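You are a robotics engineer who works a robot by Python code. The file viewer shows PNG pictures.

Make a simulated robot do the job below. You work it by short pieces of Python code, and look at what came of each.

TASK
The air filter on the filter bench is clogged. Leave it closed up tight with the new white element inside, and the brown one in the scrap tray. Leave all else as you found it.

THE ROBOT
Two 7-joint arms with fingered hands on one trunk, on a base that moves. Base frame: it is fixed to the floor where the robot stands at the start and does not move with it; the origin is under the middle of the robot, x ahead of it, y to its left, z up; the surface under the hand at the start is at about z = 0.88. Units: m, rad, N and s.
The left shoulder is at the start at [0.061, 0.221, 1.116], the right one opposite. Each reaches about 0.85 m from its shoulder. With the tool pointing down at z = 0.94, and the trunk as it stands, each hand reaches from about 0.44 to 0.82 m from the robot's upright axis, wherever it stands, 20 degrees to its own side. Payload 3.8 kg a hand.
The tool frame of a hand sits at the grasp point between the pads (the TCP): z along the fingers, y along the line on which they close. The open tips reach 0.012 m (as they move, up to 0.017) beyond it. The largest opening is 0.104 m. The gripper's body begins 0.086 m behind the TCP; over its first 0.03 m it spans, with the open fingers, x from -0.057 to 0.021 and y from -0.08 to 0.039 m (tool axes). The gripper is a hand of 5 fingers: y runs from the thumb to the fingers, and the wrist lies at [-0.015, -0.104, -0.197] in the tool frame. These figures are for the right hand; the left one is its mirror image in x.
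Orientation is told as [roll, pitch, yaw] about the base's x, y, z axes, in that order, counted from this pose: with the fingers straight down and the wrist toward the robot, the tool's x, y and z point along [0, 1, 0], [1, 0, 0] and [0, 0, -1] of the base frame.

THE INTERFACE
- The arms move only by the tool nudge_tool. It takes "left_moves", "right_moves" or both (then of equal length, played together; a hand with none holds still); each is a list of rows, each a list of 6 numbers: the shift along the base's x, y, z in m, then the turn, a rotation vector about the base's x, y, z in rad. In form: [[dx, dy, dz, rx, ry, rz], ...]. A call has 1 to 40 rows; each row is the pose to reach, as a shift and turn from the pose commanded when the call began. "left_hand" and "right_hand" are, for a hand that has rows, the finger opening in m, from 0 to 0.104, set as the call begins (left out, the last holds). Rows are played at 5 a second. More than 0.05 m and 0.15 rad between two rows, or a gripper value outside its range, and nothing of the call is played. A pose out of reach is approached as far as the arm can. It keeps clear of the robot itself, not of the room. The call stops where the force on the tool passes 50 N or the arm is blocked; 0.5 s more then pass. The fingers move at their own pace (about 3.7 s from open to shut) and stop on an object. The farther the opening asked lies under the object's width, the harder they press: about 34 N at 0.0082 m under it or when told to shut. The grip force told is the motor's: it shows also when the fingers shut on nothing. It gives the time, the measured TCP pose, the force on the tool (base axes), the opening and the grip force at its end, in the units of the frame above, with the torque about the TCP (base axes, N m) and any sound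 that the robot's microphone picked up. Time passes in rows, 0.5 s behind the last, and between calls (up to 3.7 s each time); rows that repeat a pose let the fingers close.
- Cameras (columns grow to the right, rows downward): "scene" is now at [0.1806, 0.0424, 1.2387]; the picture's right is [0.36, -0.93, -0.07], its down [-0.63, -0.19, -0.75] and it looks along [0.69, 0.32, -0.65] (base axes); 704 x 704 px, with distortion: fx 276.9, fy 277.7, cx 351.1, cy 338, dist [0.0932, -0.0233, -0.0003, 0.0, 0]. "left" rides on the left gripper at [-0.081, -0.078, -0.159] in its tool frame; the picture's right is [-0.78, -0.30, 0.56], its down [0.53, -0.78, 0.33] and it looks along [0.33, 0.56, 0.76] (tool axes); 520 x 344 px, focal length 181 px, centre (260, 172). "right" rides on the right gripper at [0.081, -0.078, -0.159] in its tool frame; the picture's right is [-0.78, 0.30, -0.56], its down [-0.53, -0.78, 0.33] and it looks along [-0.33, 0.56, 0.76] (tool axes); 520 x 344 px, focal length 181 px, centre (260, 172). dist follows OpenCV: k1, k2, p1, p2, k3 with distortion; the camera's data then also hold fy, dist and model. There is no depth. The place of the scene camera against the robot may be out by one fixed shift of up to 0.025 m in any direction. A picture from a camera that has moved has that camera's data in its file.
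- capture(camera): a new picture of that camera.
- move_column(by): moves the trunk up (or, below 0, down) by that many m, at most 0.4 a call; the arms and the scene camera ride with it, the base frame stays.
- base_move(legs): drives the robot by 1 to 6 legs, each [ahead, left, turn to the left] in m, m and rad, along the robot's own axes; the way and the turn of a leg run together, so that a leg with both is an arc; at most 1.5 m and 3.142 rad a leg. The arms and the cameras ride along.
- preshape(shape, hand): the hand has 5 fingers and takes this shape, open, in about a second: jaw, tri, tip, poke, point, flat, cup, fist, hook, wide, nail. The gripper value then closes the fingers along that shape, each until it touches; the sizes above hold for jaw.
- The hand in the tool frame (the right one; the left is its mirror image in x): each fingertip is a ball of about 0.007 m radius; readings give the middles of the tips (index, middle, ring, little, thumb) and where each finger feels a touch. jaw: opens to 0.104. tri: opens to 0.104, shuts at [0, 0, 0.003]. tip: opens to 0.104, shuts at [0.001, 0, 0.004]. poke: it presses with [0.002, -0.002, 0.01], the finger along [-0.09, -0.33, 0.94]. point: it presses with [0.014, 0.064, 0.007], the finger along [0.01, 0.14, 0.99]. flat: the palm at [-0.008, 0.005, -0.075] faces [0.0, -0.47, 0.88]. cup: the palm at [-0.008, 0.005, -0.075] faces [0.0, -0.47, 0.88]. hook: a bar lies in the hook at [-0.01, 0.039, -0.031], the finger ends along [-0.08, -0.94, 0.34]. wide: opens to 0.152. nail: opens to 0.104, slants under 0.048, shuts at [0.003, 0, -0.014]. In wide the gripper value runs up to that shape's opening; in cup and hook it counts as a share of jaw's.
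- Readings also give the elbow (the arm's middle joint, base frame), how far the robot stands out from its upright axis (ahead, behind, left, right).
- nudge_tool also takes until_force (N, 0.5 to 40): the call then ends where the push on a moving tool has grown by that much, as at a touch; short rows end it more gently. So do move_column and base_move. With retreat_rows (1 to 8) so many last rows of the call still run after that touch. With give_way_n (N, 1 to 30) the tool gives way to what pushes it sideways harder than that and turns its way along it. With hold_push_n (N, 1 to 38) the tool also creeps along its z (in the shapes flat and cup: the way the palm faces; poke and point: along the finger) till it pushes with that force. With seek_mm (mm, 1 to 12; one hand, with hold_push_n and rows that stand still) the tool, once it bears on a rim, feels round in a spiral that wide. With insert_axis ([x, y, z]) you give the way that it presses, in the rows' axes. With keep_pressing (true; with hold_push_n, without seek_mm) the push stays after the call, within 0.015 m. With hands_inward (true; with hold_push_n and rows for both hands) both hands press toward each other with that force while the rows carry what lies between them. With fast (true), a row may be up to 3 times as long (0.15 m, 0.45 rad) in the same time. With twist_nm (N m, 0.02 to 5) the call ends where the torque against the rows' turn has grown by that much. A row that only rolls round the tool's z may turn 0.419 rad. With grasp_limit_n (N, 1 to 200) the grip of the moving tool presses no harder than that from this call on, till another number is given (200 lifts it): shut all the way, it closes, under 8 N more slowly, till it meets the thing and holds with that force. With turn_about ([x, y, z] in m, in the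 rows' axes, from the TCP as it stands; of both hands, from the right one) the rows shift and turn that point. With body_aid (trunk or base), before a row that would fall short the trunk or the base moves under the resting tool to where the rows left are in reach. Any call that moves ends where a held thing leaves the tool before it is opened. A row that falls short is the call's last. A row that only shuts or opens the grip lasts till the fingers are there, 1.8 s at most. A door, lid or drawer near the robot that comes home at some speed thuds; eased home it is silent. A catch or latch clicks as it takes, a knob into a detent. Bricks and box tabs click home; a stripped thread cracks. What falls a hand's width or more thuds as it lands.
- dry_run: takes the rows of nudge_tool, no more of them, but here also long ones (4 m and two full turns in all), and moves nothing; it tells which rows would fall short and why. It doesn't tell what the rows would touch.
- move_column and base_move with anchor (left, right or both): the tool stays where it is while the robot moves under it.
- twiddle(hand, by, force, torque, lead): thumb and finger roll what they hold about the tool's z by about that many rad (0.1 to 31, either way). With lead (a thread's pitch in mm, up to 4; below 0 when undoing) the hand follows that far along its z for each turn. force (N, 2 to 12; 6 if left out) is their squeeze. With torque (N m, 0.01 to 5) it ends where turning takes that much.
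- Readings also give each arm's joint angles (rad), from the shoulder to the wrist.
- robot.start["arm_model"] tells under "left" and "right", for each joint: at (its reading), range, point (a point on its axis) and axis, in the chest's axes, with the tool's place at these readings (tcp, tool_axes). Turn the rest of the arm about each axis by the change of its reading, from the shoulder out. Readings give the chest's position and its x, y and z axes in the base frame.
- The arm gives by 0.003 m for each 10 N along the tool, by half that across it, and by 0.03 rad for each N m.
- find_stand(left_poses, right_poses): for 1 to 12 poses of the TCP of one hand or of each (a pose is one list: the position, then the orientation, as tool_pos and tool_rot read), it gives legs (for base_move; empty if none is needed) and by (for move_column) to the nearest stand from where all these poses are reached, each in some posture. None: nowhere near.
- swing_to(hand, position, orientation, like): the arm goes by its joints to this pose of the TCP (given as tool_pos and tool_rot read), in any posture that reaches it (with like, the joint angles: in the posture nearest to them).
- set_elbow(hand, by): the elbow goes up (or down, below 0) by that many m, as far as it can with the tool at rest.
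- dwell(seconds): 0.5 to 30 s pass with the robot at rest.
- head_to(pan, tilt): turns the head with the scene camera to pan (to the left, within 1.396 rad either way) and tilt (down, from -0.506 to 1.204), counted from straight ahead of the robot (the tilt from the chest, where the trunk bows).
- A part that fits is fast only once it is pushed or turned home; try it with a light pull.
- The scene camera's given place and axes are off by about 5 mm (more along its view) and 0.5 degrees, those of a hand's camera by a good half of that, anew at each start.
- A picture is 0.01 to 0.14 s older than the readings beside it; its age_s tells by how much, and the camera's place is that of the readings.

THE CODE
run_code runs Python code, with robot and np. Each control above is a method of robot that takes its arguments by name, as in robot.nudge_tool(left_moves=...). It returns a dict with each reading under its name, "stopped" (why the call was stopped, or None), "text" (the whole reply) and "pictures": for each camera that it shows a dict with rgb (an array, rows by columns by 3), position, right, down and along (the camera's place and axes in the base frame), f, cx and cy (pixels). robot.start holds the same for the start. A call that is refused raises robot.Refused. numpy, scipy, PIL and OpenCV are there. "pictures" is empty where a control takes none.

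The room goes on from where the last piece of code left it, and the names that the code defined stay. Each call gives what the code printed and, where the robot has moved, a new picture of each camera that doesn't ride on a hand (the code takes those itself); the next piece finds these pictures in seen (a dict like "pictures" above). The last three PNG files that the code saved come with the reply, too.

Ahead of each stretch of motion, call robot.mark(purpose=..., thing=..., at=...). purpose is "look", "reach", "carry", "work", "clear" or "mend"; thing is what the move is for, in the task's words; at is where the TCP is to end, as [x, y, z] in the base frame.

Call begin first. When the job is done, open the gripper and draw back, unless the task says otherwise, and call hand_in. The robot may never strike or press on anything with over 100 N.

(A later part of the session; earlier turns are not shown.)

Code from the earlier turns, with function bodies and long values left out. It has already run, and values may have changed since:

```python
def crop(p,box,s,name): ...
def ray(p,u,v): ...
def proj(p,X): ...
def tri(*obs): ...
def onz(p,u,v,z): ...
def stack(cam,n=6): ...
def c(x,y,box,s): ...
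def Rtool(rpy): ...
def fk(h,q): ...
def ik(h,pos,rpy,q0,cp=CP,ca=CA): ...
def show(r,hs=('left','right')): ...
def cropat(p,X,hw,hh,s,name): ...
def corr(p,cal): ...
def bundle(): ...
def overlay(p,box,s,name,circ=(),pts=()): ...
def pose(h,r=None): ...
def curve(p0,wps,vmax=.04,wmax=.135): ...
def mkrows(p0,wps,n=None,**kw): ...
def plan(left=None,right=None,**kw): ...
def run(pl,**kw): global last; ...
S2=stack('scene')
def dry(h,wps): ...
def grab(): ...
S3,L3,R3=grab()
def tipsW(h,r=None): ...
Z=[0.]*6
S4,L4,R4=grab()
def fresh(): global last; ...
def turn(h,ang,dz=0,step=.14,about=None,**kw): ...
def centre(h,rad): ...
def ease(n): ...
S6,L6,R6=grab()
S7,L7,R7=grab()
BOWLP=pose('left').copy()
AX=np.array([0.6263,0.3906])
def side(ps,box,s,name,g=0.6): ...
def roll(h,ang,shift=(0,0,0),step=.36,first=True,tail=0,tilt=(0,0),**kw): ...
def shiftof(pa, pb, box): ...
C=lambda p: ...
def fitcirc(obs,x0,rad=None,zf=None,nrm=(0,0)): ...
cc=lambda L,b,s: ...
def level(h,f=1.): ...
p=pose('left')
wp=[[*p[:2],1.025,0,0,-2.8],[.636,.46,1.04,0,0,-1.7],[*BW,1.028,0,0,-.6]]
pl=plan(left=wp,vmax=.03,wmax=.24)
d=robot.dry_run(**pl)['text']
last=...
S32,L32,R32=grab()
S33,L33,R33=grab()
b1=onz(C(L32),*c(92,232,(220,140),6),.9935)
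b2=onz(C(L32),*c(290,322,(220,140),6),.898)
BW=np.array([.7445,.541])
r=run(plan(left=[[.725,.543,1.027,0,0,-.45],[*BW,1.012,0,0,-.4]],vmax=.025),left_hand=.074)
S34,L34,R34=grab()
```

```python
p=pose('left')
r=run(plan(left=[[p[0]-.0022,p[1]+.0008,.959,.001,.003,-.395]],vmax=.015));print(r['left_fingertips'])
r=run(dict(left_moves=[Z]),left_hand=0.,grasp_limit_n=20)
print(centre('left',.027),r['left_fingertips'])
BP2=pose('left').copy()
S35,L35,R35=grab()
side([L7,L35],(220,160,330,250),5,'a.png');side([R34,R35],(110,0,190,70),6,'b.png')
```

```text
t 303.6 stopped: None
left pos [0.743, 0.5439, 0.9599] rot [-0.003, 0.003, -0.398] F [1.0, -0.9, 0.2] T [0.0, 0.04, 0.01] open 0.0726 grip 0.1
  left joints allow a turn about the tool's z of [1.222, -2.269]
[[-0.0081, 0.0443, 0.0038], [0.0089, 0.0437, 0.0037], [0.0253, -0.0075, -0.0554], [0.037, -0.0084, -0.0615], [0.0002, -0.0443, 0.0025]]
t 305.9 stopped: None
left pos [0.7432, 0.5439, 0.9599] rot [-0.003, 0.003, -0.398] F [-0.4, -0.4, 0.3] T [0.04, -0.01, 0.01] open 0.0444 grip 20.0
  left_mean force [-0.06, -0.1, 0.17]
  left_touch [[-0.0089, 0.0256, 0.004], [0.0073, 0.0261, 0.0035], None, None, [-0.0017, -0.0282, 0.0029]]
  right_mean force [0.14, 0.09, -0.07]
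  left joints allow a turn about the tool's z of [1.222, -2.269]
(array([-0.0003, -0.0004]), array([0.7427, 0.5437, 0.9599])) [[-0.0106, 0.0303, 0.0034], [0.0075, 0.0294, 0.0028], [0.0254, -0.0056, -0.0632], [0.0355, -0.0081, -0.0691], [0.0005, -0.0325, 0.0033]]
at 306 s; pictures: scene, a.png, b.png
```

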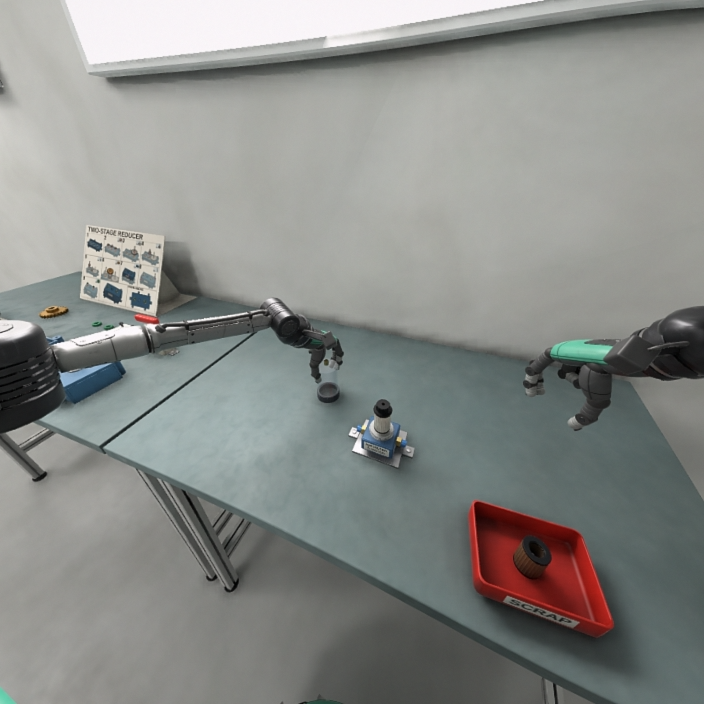

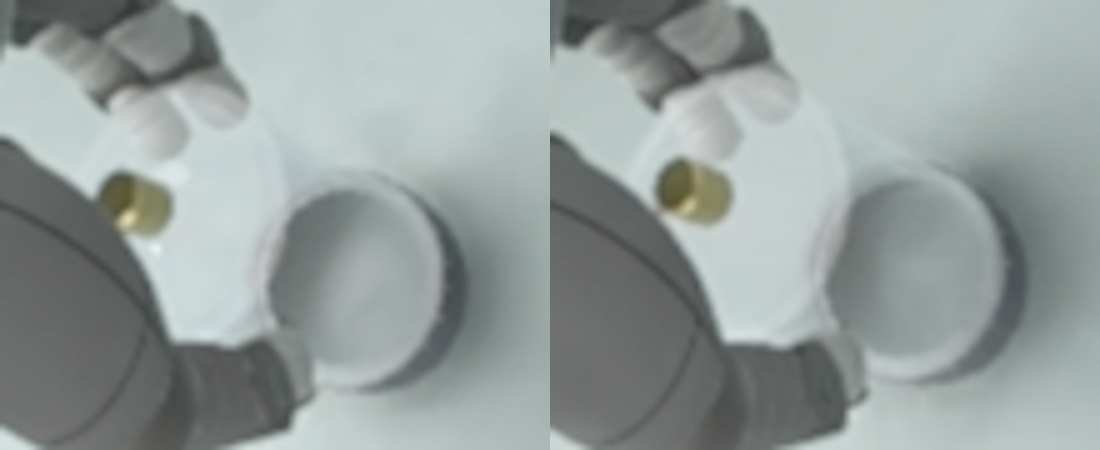

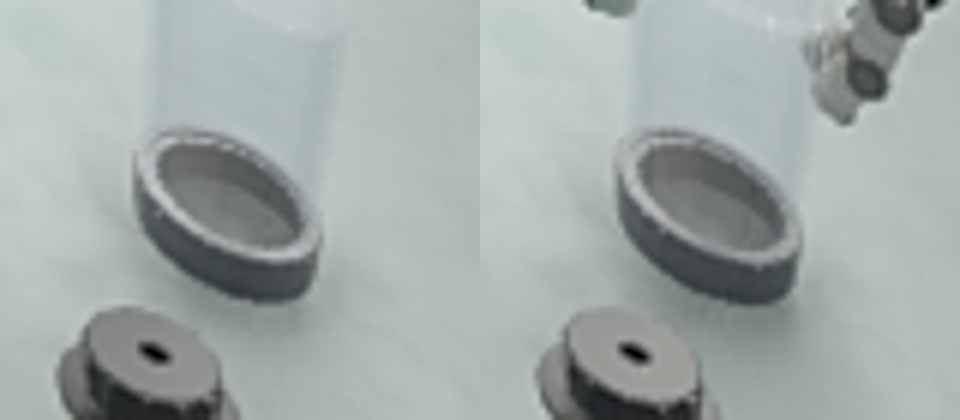

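```python
p=pose('left')
robot.mark(purpose='carry',thing='filter bowl',at=[*AX,1.004])
pl=plan(left=[[*p[:2],.99,0,0,-.39],[.715,.505,1.075,0,0,-.1],[.645,.415,1.108,0,0,.38],[*AX,1.09,0,0,.5]],vmax=.028)
d=robot.dry_run(**pl)['text'];print(len(pl['left_moves']),d)
if d.startswith('every'): r=run(pl)
S36,L36,R36=grab()
zb=pose('left')[2]-.079
circ=[(*AX,zb,.029),(*AX,zb+.018,.029),(*AX,.998,.013),(*AX,.929,.025)]
overlay(R36,(95,0,180,120),8,'a.png',circ);overlay(L36,(225,170,365,285),7,'b.png',circ+[(*AX,zb+.113,.006)]);overlay(S36,(355,365,410,450),10,'c.png',circ)
```

```text
12 every row is in reach
left fingertips at the last pose, as now bent (base frame): [[0.657, 0.395, 1.086], [0.648, 0.411, 1.087], [0.609, 0.408, 1.153], [0.602, 0.417, 1.159], [0.598, 0.374, 1.087]]
t 308.8 stopped: None
left pos [0.6278, 0.3877, 1.0919] rot [0.001, 0.0, 0.499] F [-0.8, -0.4, -0.8] T [0.01, -0.01, 0.03] open 0.0445 grip 20.2
  left_touch [[-0.0097, 0.0265, 0.0039], [0.0074, 0.0266, 0.0033], None, None, [-0.0007, -0.029, 0.0031]]
  left joints allow a turn about the tool's z of [4.189, -1.571]
at 309 s; pictures: scene, a.png, b.png, c.png
```

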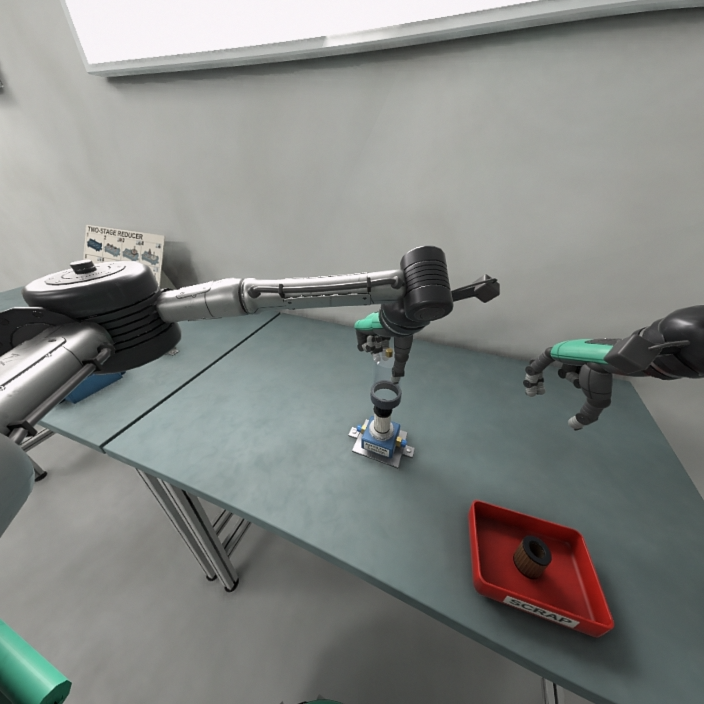

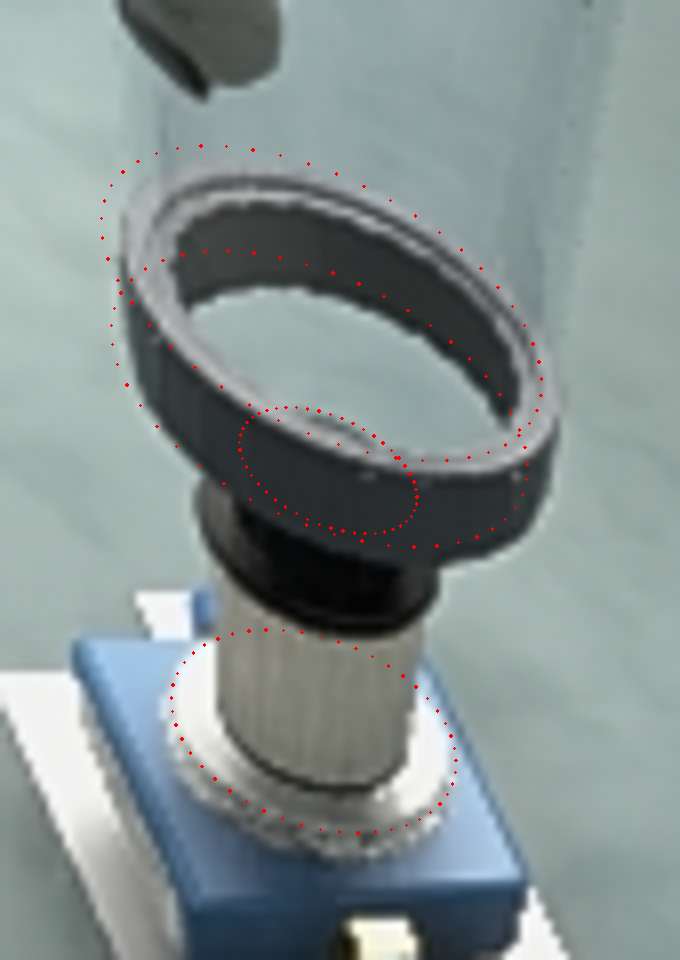

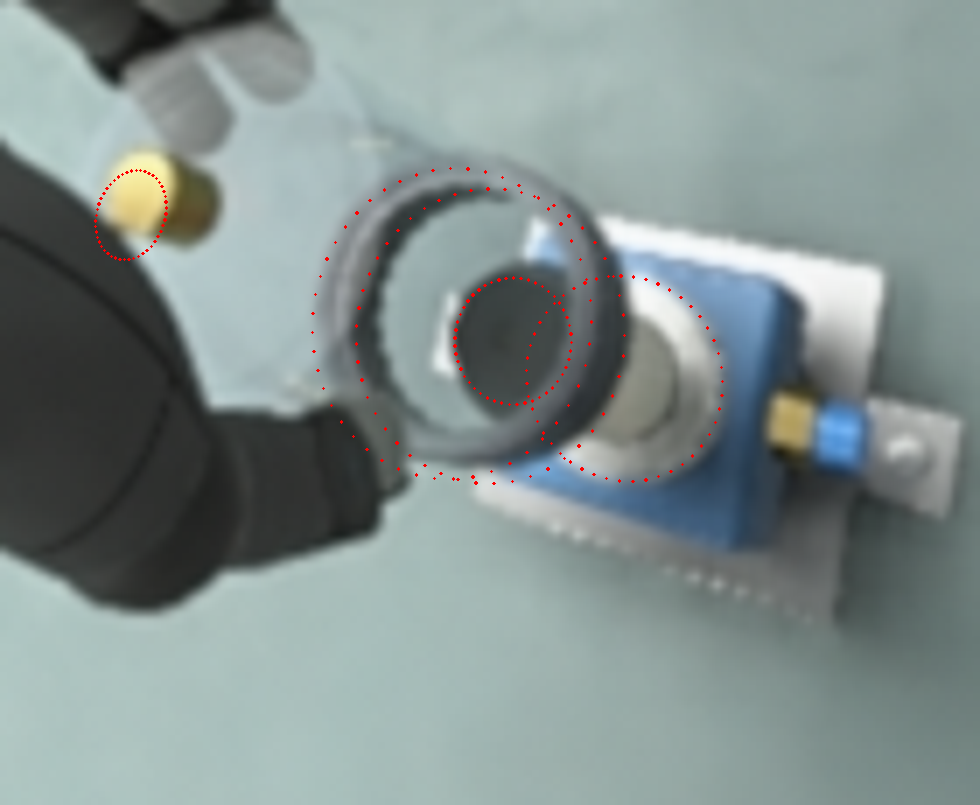

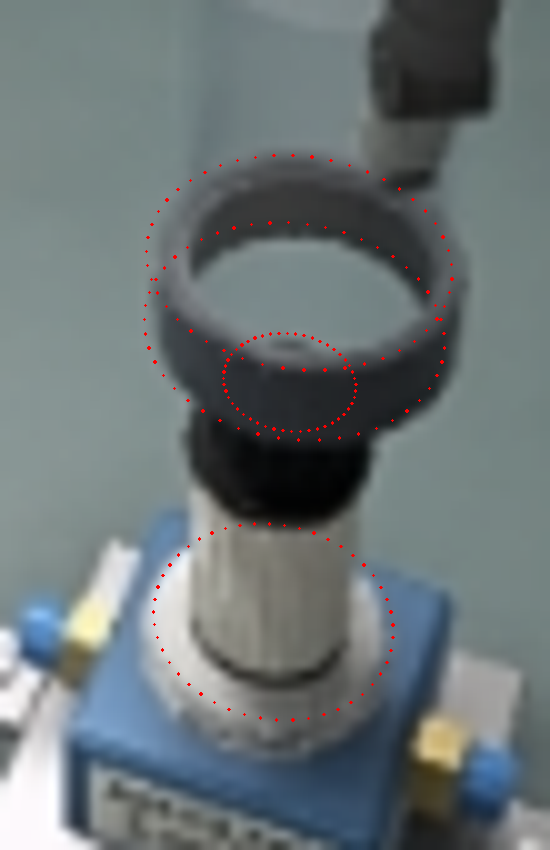

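```python
p=pose('left')
r=run(plan(left=[[p[0]-.001,p[1]+.0027,1.078,*p[3:]],[p[0]-.0012,p[1]+.003,1.017,*p[3:]]],vmax=.012))
S37,L37,R37=grab()
zb=pose('left')[2]-.079
circ=[(*AX,zb,.029),(*AX,zb+.018,.029),(*AX,.998,.013),(*AX,.998,.003)]
overlay(R37,(95,20,180,120),9,'a.png',circ);overlay(L37,(225,170,365,285),7,'b.png',circ+[(*AX,zb+.113,.006)]);overlay(S37,(355,385,410,455),12,'c.png',circ)
```

```text
t 310.8 stopped: None
left pos [0.6255, 0.3921, 1.0152] rot [0.002, 0.001, 0.497] F [-0.2, -0.1, -0.9] T [-0.01, -0.01, 0.02] open 0.0445 grip 19.9
  left_touch [[-0.0076, 0.0255, 0.0037], [0.0072, 0.0252, 0.0035], None, None, [-0.0019, -0.0278, 0.0032]]
  left joints allow a turn about the tool's z of [4.363, -1.396]
at 311 s; pictures: scene, a.png, b.png, c.png
```

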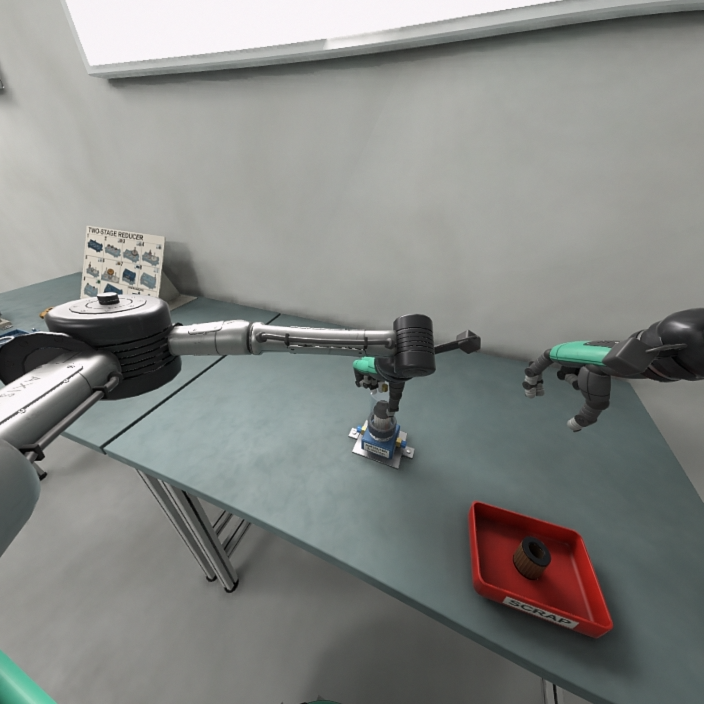

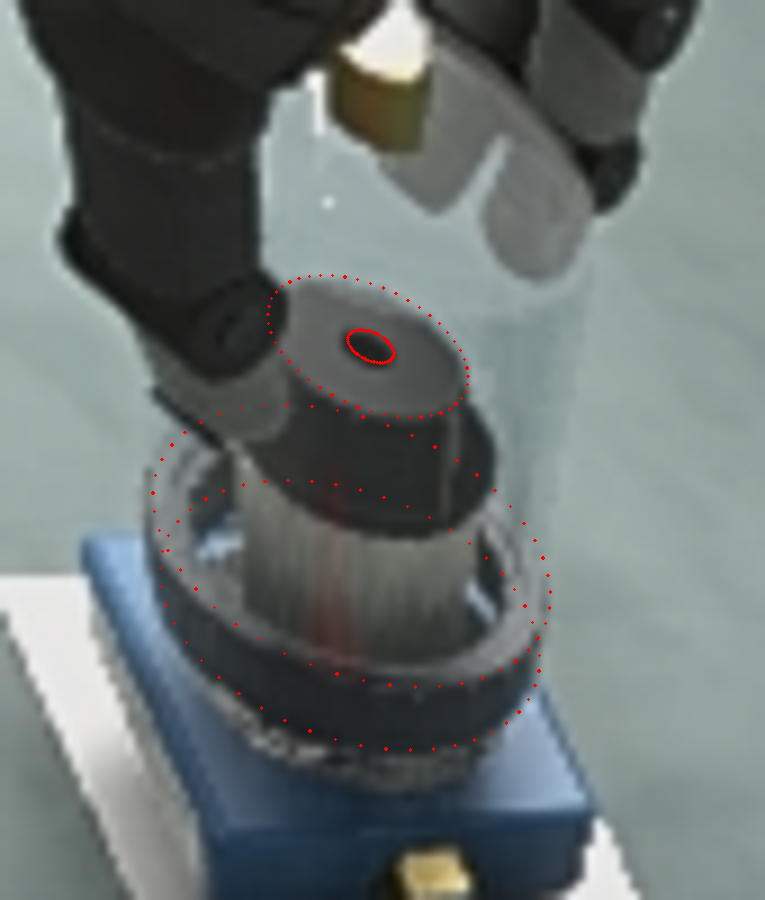

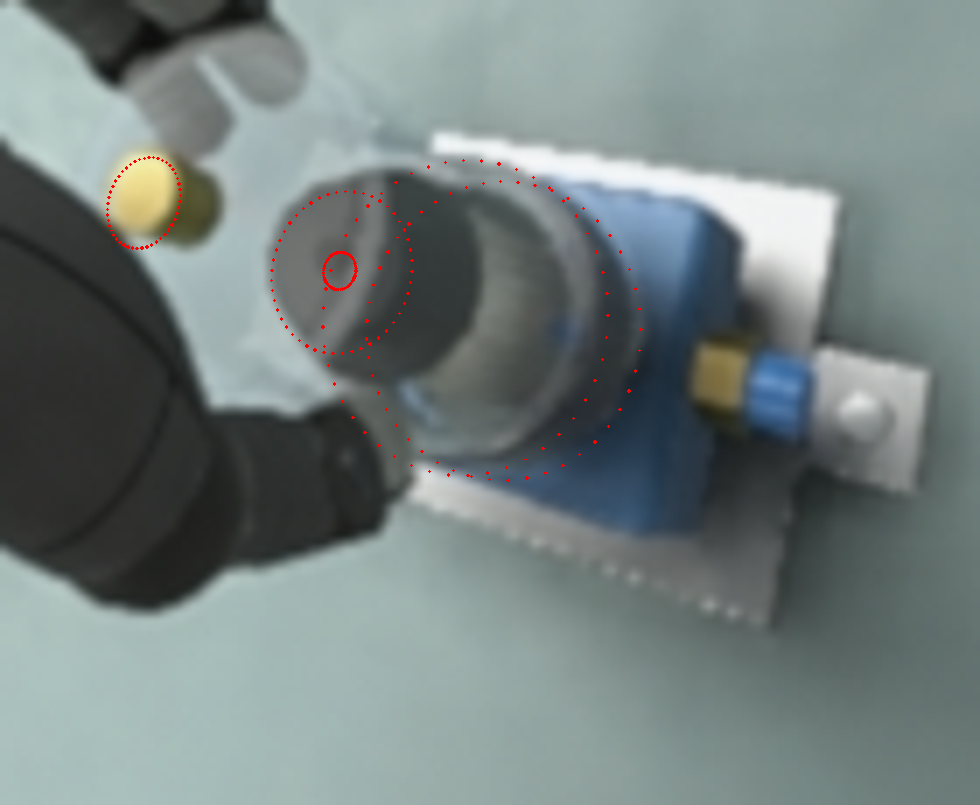

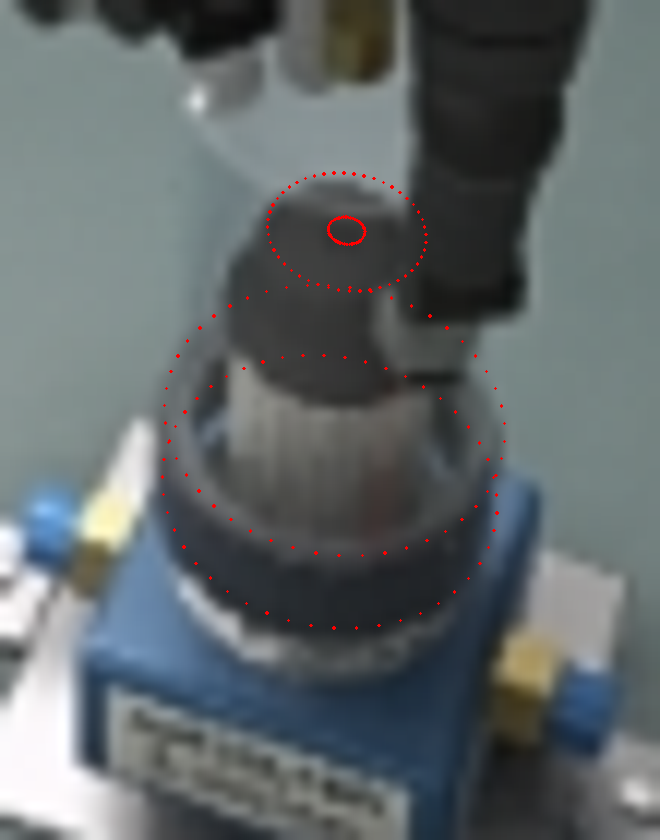

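```python
r=run(dict(left_moves=[[.0003,-.0005,-.0025*i,0,0,0] for i in range(1,9)]),until_force=3)
S38,L38,R38=grab()
side([R6,R38],(100,20,170,120),7,'a.png')
```

```text
t 312.6 stopped: stopped in row 7 (left hand): the force on the tool changed by as much as was asked; the commanded pose now lies on the row's line, as far along as the tool got
left pos [0.6261, 0.3913, 1.0044] rot [0.002, 0.0, 0.497] F [-0.3, 0.4, -0.1] T [0.05, -0.01, 0.01] open 0.0442 grip 20.2
  left_touch [[-0.0073, 0.0258, 0.0042], [0.0068, 0.0263, 0.0046], None, None, [-0.0004, -0.0279, 0.0033]]
  left joints allow a turn about the tool's z of [4.363, -1.396]
  stopped in row 7 (left hand) the force on the tool changed by as much as was asked; the commanded pose now lies on the row's line, as far along as the tool got
at 313 s; pictures: scene, a.png
```

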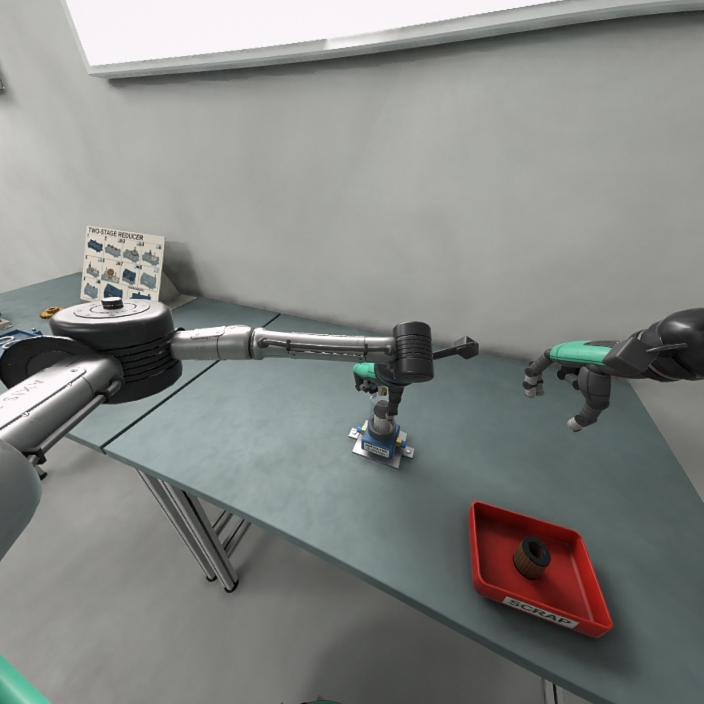

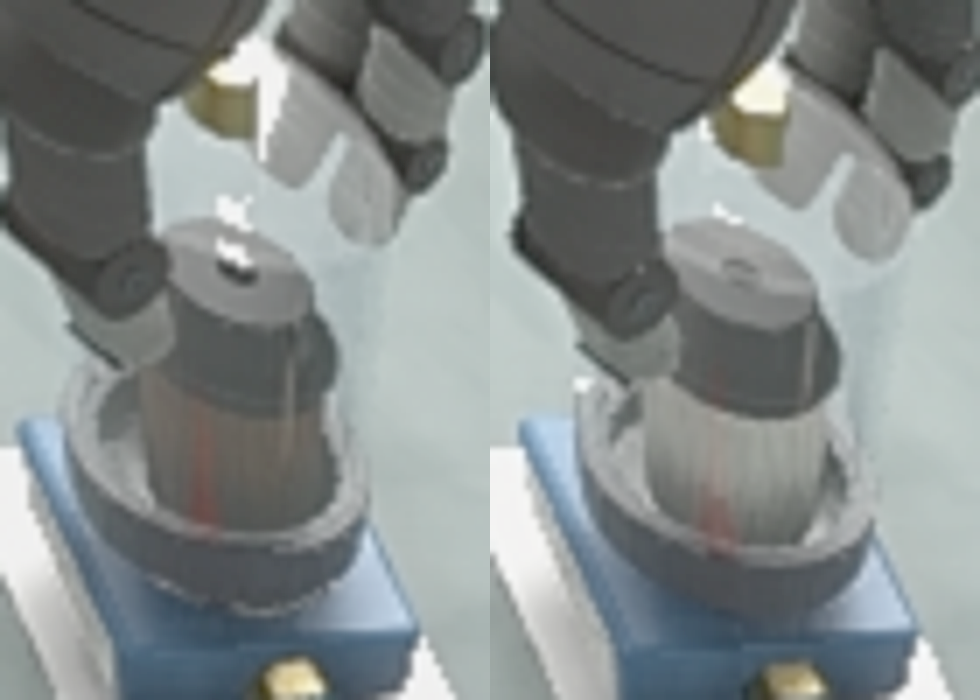

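```python
robot.mark(purpose='work',thing='filter bowl',at=[*AX,.998])
r=roll('left',-2.7,shift=(0,-.0003,0),step=.24,hold_push_n=3,twist_nm=.35);tot=.497-pose('left')[5]
print(tot,centre('left',.027))
if not r['stopped'] and abs(r['left_ft_torque'][2])<.15:
    r=roll('left',.5-pose('left')[5],shift=(0,0,.0005),left_hand=.066)
    r=roll('left',-2.7,step=.28,left_hand=0.,grasp_limit_n=22,hold_push_n=3,twist_nm=.35);tot+=.5-pose('left')[5]
    print(tot,centre('left',.027))
S39,L39,R39=grab()
side([R38,R39],(100,20,170,120),7,'a.png');side([S4,S39],(355,375,410,455),9,'b.png')
```

```text
t 315.8 stopped: None
left pos [0.6269, 0.3882, 1.0015] rot [0.003, -0.001, -2.201] F [2.9, 0.1, 2.1] T [0.07, -0.04, 0.05] open 0.0441 grip 20.1
  left_touch [[-0.0085, 0.0259, 0.0038], [0.0069, 0.0251, 0.0036], None, None, [-0.0009, -0.0277, 0.0038]]
  left joints allow a turn about the tool's z of [1.571, -4.189]
2.698 (array([-0.002 , -0.0005]), array([0.6256, 0.3898, 1.0015]))
t 319.5 stopped: None
left pos [0.6263, 0.3906, 1.0028] rot [0.001, -0.002, 0.506] F [0.1, 0.1, -0.5] T [-0.01, -0.01, 0.0] open 0.0651 grip 0.1
  left joints allow a turn about the tool's z of [4.363, -1.396]
t 323.5 stopped: None
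left pos [0.6265, 0.3914, 1.0008] rot [0.007, 0.0, -2.191] F [1.0, 1.2, 1.8] T [0.02, -0.02, 0.04] open 0.044 grip 21.9
  left_touch [[-0.0065, 0.0258, 0.0038], [0.0084, 0.0264, 0.0035], None, None, [-0.0011, -0.027, 0.003]]
  left joints allow a turn about the tool's z of [1.571, -4.189]
5.388999999999999 (array([0.0018, 0.0001]), array([0.6279, 0.3903, 1.0008]))
at 324 s; pictures: scene, a.png, b.png
```

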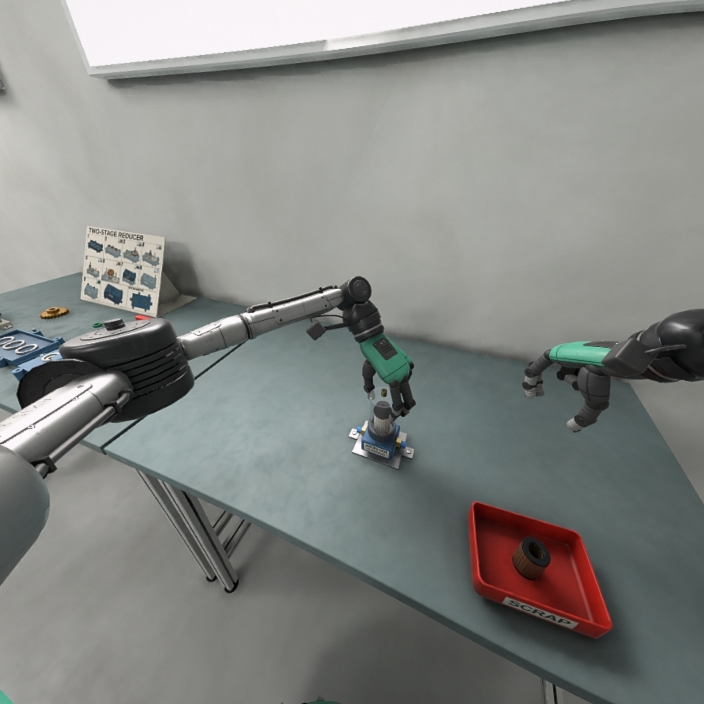

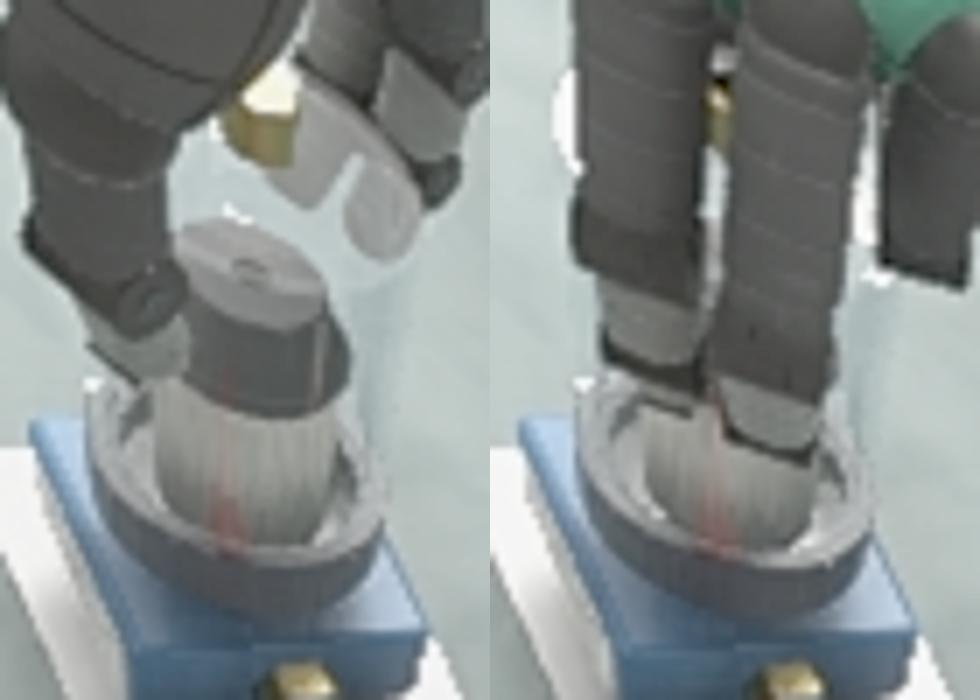

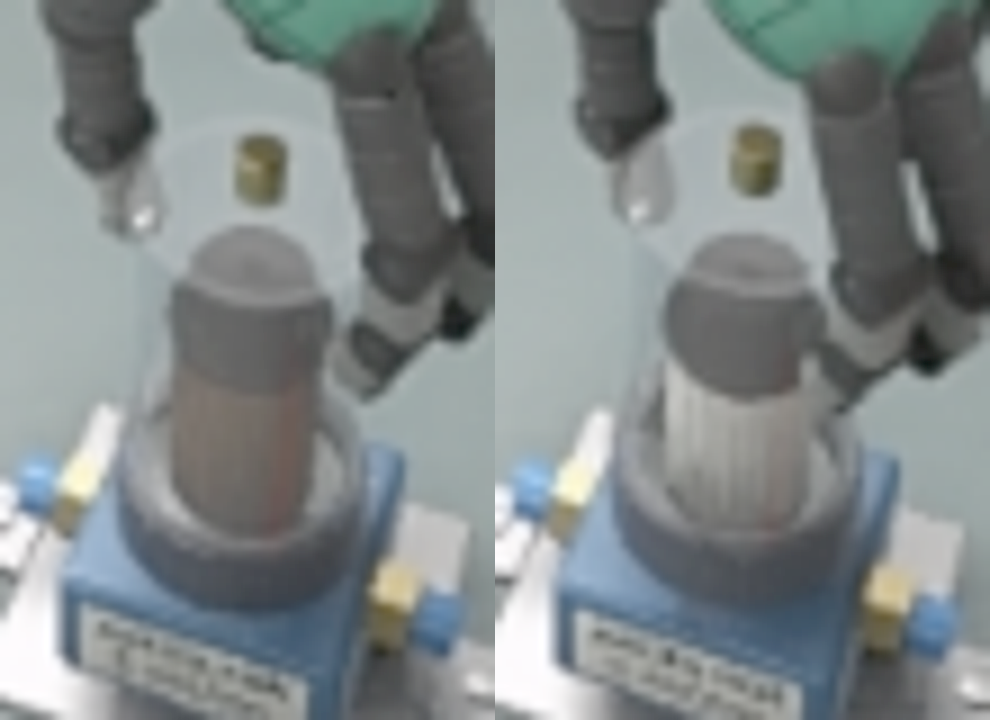

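```python
for k in range(5):
    r=roll('left',.5-pose('left')[5],shift=(0,0,.0008),left_hand=.066)
    fin=tot>15
    r=roll('left',-2.7,shift=(0,0,-.0015),step=.18 if fin else .28,left_hand=0.,grasp_limit_n=32 if fin else 22,twist_nm=.5);tot+=.5-pose('left')[5]
    print('total',tot,centre('left',.027))
    if r['stopped'] or r['left_ft_torque'][2]>.15:break
S40,L40,R40=grab()
side([R4,R40],(100,20,170,120),7,'a.png');side([S4,S40],(355,375,410,455),9,'b.png')
```

```text
t 326.9 stopped: None
left pos [0.6255, 0.3908, 1.0001] rot [-0.001, 0.0, 0.492] F [0.1, 0.1, 0.2] T [0.02, 0.0, -0.02] open 0.0676 grip 0.1
  left joints allow a turn about the tool's z of [4.363, -1.396]
t 330.8 stopped: None
left pos [0.6252, 0.3895, 0.9992] rot [0.007, -0.006, -2.204] F [1.6, -0.5, 1.9] T [0.08, -0.07, 0.06] open 0.0427 grip 22.4
  left_touch [[-0.0082, 0.0251, 0.0044], [0.0079, 0.025, 0.0045], None, None, [0.0002, -0.0281, 0.0024]]
  left joints allow a turn about the tool's z of [1.571, -4.189]
total 8.093 (array([-0.0003, -0.0009]), array([0.6255, 0.3904, 0.9992]))
t 334.2 stopped: None
left pos [0.6267, 0.3901, 0.9992] rot [-0.002, -0.006, 0.495] F [0.1, 0.6, -0.3] T [0.0, -0.04, -0.01] open 0.0675 grip 0.0
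  left joints allow a turn about the tool's z of [4.363, -1.396]
t 338.0 stopped: None
left pos [0.6265, 0.3915, 0.9984] rot [0.012, -0.011, -2.202] F [-2.5, 1.7, 0.2] T [0.1, -0.05, 0.08] open 0.0428 grip 22.3
  left_touch [[-0.0079, 0.0258, 0.0043], [0.0077, 0.0264, 0.004], None, None, [-0.0014, -0.0269, 0.0024]]
  left joints allow a turn about the tool's z of [1.571, -4.189]
total 10.795 (array([0.0008, 0.0002]), array([0.627 , 0.3909, 0.9984]))
t 341.4 stopped: None
left pos [0.6273, 0.3905, 0.9997] rot [0.002, 0.0, 0.501] F [-0.1, -0.2, 0.3] T [-0.01, -0.02, -0.01] open 0.0671 grip 0.1
  left joints allow a turn about the tool's z of [4.363, -1.396]
t 344.9 stopped: None
left pos [0.6268, 0.3908, 0.9973] rot [0.005, -0.006, -2.199] F [-0.6, 3.2, 0.9] T [0.08, -0.05, 0.05] open 0.0434 grip 22.3
  left_touch [[-0.0068, 0.0262, 0.0044], [0.0079, 0.0264, 0.0041], None, None, [-0.0003, -0.0284, 0.0035]]
  left joints allow a turn about the tool's z of [1.571, -4.189]
total 13.494 (array([ 0.0006, -0.0003]), array([0.6275, 0.3907, 0.9973]))
t 348.2 stopped: None
left pos [0.6268, 0.3904, 0.9968] rot [-0.001, -0.003, 0.501] F [-1.0, 0.1, 0.7] T [0.0, 0.0, 0.0] open 0.0668 grip 0.0
  left joints allow a turn about the tool's z of [4.363, -1.396]
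t 352.1 stopped: None
left pos [0.6258, 0.3913, 0.997] rot [0.007, -0.006, -2.2] F [-1.2, 3.0, -0.1] T [0.1, -0.07, 0.04] open 0.0443 grip 21.8
  left_touch [[-0.0075, 0.0256, 0.0036], [0.0088, 0.0267, 0.005], None, None, [-0.0023, -0.0272, 0.0036]]
  left joints allow a turn about the tool's z of [1.571, -4.189]
total 16.194 (array([0.0018, 0.0001]), array([0.6272, 0.3902, 0.997 ]))
t 355.6 stopped: None
left pos [0.6244, 0.3909, 0.9972] rot [-0.001, -0.006, 0.498] F [0.3, -0.3, -0.1] T [-0.02, -0.01, 0.0] open 0.0672 grip 0.0
  left joints allow a turn about the tool's z of [4.363, -1.396]
t 360.5 stopped: None
left pos [0.6287, 0.3894, 0.9957] rot [0.011, -0.005, -2.191] F [4.1, -1.7, 0.4] T [0.05, -0.07, 0.34] open 0.0395 grip 32.6
  left_touch [[-0.008, 0.0273, 0.0036], [0.0073, 0.0259, 0.0045], None, None, [-0.0024, -0.0281, 0.0027]]
  left joints allow a turn about the tool's z of [1.571, -4.189]
total 18.884999999999998 (array([-0.0022,  0.0001]), array([0.6268, 0.3906, 0.9957]))
at 360 s; pictures: scene, a.png, b.png
```

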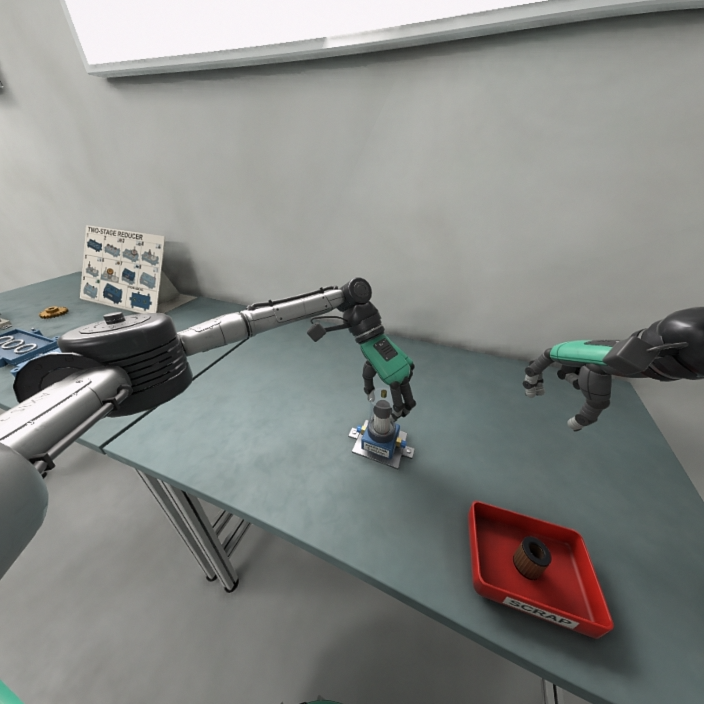

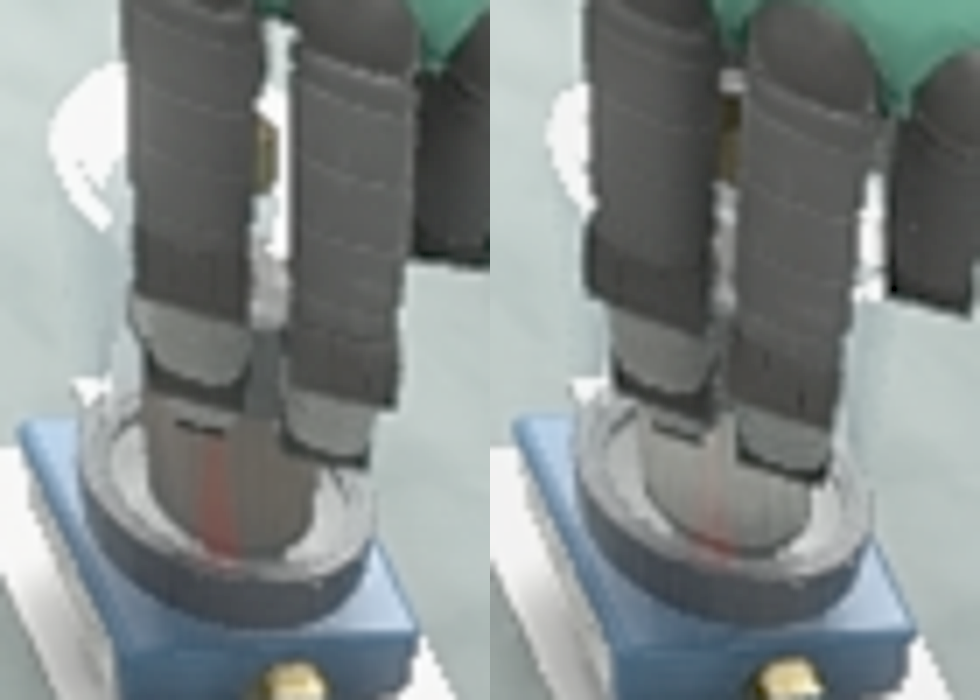

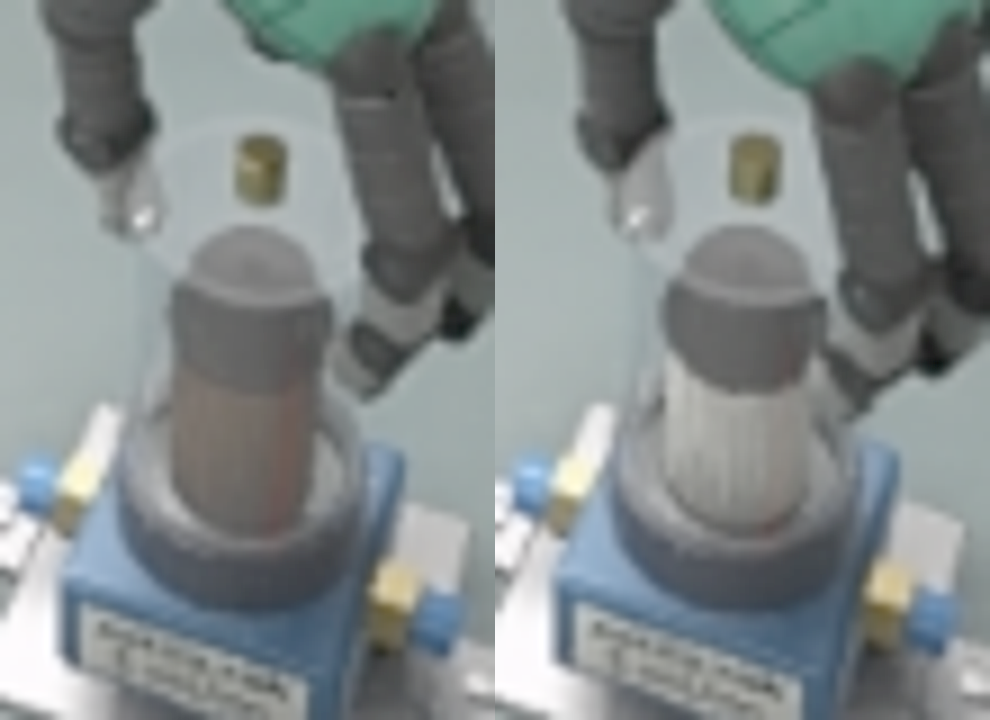

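```python
rows=[[0,0,0,0,0,-.05*i] for i in range(1,11)]
r=run(dict(left_moves=rows),twist_nm=.6);print(r['left_fingertips'],r['left_joint angles'])
```

```text
t 362.8 stopped: stopped in row 7 (left hand): the torque grew by the amount asked; the commanded pose is now the measured one
left pos [0.6267, 0.3894, 0.9954] rot [0.011, 0.001, -2.479] F [-1.8, 1.9, -0.1] T [0.0, -0.03, 0.73] open 0.0395 grip 31.8
  left_touch [[-0.0067, 0.0266, 0.0042], [0.0107, 0.0245, 0.0034], None, None, [-0.0028, -0.0288, 0.0035]]
  left joints allow a turn about the tool's z of [1.222, -4.363]
  stopped in row 7 (left hand) the torque grew by the amount asked; the commanded pose is now the measured one
[[-0.0095, 0.0305, 0.0039], [0.0105, 0.0285, 0.0033], [0.0246, -0.0043, -0.0649], [0.037, -0.006, -0.0696], [-0.0035, -0.0323, 0.0028]] [1.367, 0.506, -1.391, 1.028, 1.995, -1.646, -1.777]
at 363 s; pictures: scene
```

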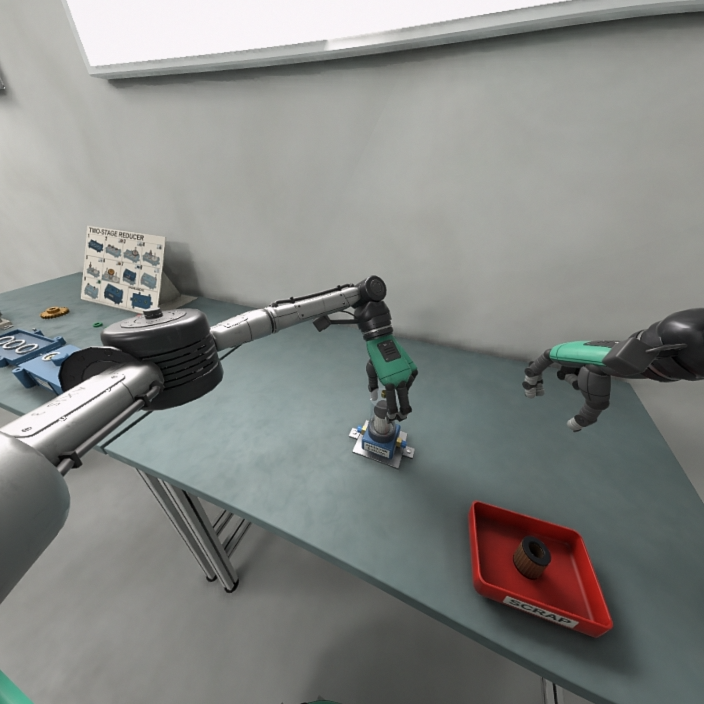

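```python
rows=[[0,0,0,0,0,-.03*i] for i in range(1,7)]
r=run(dict(left_moves=rows),twist_nm=.4);print(r['left_fingertips'])
```

```text
t 365.2 stopped: stopped in row 6 (left hand): the torque grew by the amount asked; the commanded pose is now the measured one
left pos [0.6268, 0.3898, 0.9954] rot [0.012, -0.006, -2.581] F [-1.8, 1.9, 0.8] T [0.02, -0.05, 0.76] open 0.0395 grip 31.6
  left_touch [[-0.0067, 0.0261, 0.0045], [0.0102, 0.025, 0.0041], None, None, [-0.0055, -0.027, 0.0032]]
  left joints allow a turn about the tool's z of [1.222, -4.538]
  stopped in row 6 (left hand) the torque grew by the amount asked; the commanded pose is now the measured one
[[-0.0087, 0.0301, 0.0037], [0.0105, 0.0285, 0.0033], [0.0246, -0.0043, -0.0649], [0.037, -0.006, -0.0696], [-0.0061, -0.0312, 0.0022]]
at 365 s; pictures: scene
```

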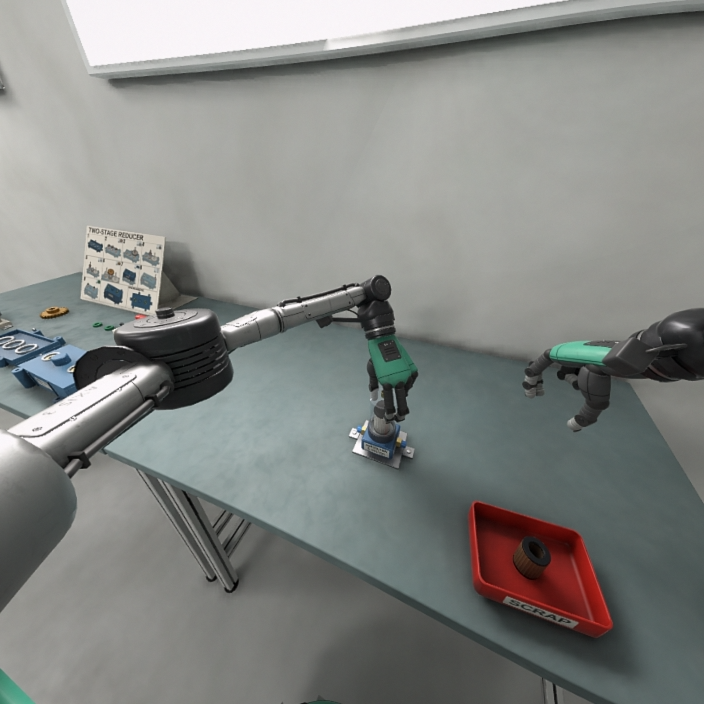

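```python
robot.mark(purpose='clear',thing='filter bowl',at=[.57,.6,1.09])
r=run(dict(left_moves=[Z]),left_hand=.078)
p=pose('left')
pl=plan(left=[[*p[:2],1.06,0,0,-2.35],[.615,.44,1.088,0,0,-2.0],[.57,.6,1.09,0,0,-1.1]],vmax=.03)
d=robot.dry_run(**pl)['text'];print(len(pl['left_moves']),d)
if d.startswith('every'): r=run(pl)
S41,L41,R41=grab()
side([R3,R41],(85,15,180,145),5,'a.png',g=.8);side([S2,S41],(345,380,420,470),7,'b.png',g=.8);side([S2,S41],(0,200,704,660),1,'c.png',g=1)
```

```text
t 366.9 stopped: None
left pos [0.6272, 0.3894, 0.995] rot [0.011, -0.004, -2.608] F [-0.2, -0.7, 0.2] T [0.04, -0.02, 0.04] open 0.0788 grip 0.1
  left_mean force [-0.7, 0.49, 0.31]
  right_mean force [-0.02, 0.06, 0.18]
  left joints allow a turn about the tool's z of [1.222, -4.538]
13 every row is in reach
left fingertips at the last pose, as now bent (base frame): [[0.583, 0.556, 1.086], [0.599, 0.564, 1.086], [0.59, 0.617, 1.148], [0.598, 0.624, 1.154], [0.547, 0.643, 1.087]]
t 370.0 stopped: None
left pos [0.5696, 0.5981, 1.0886] rot [0.001, -0.003, -1.094] F [0.1, -0.8, -0.3] T [-0.05, -0.01, -0.01] open 0.0788 grip 0.1
  left joints allow a turn about the tool's z of [2.618, -3.142]
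at 370 s; pictures: scene, a.png, b.png, c.png
```

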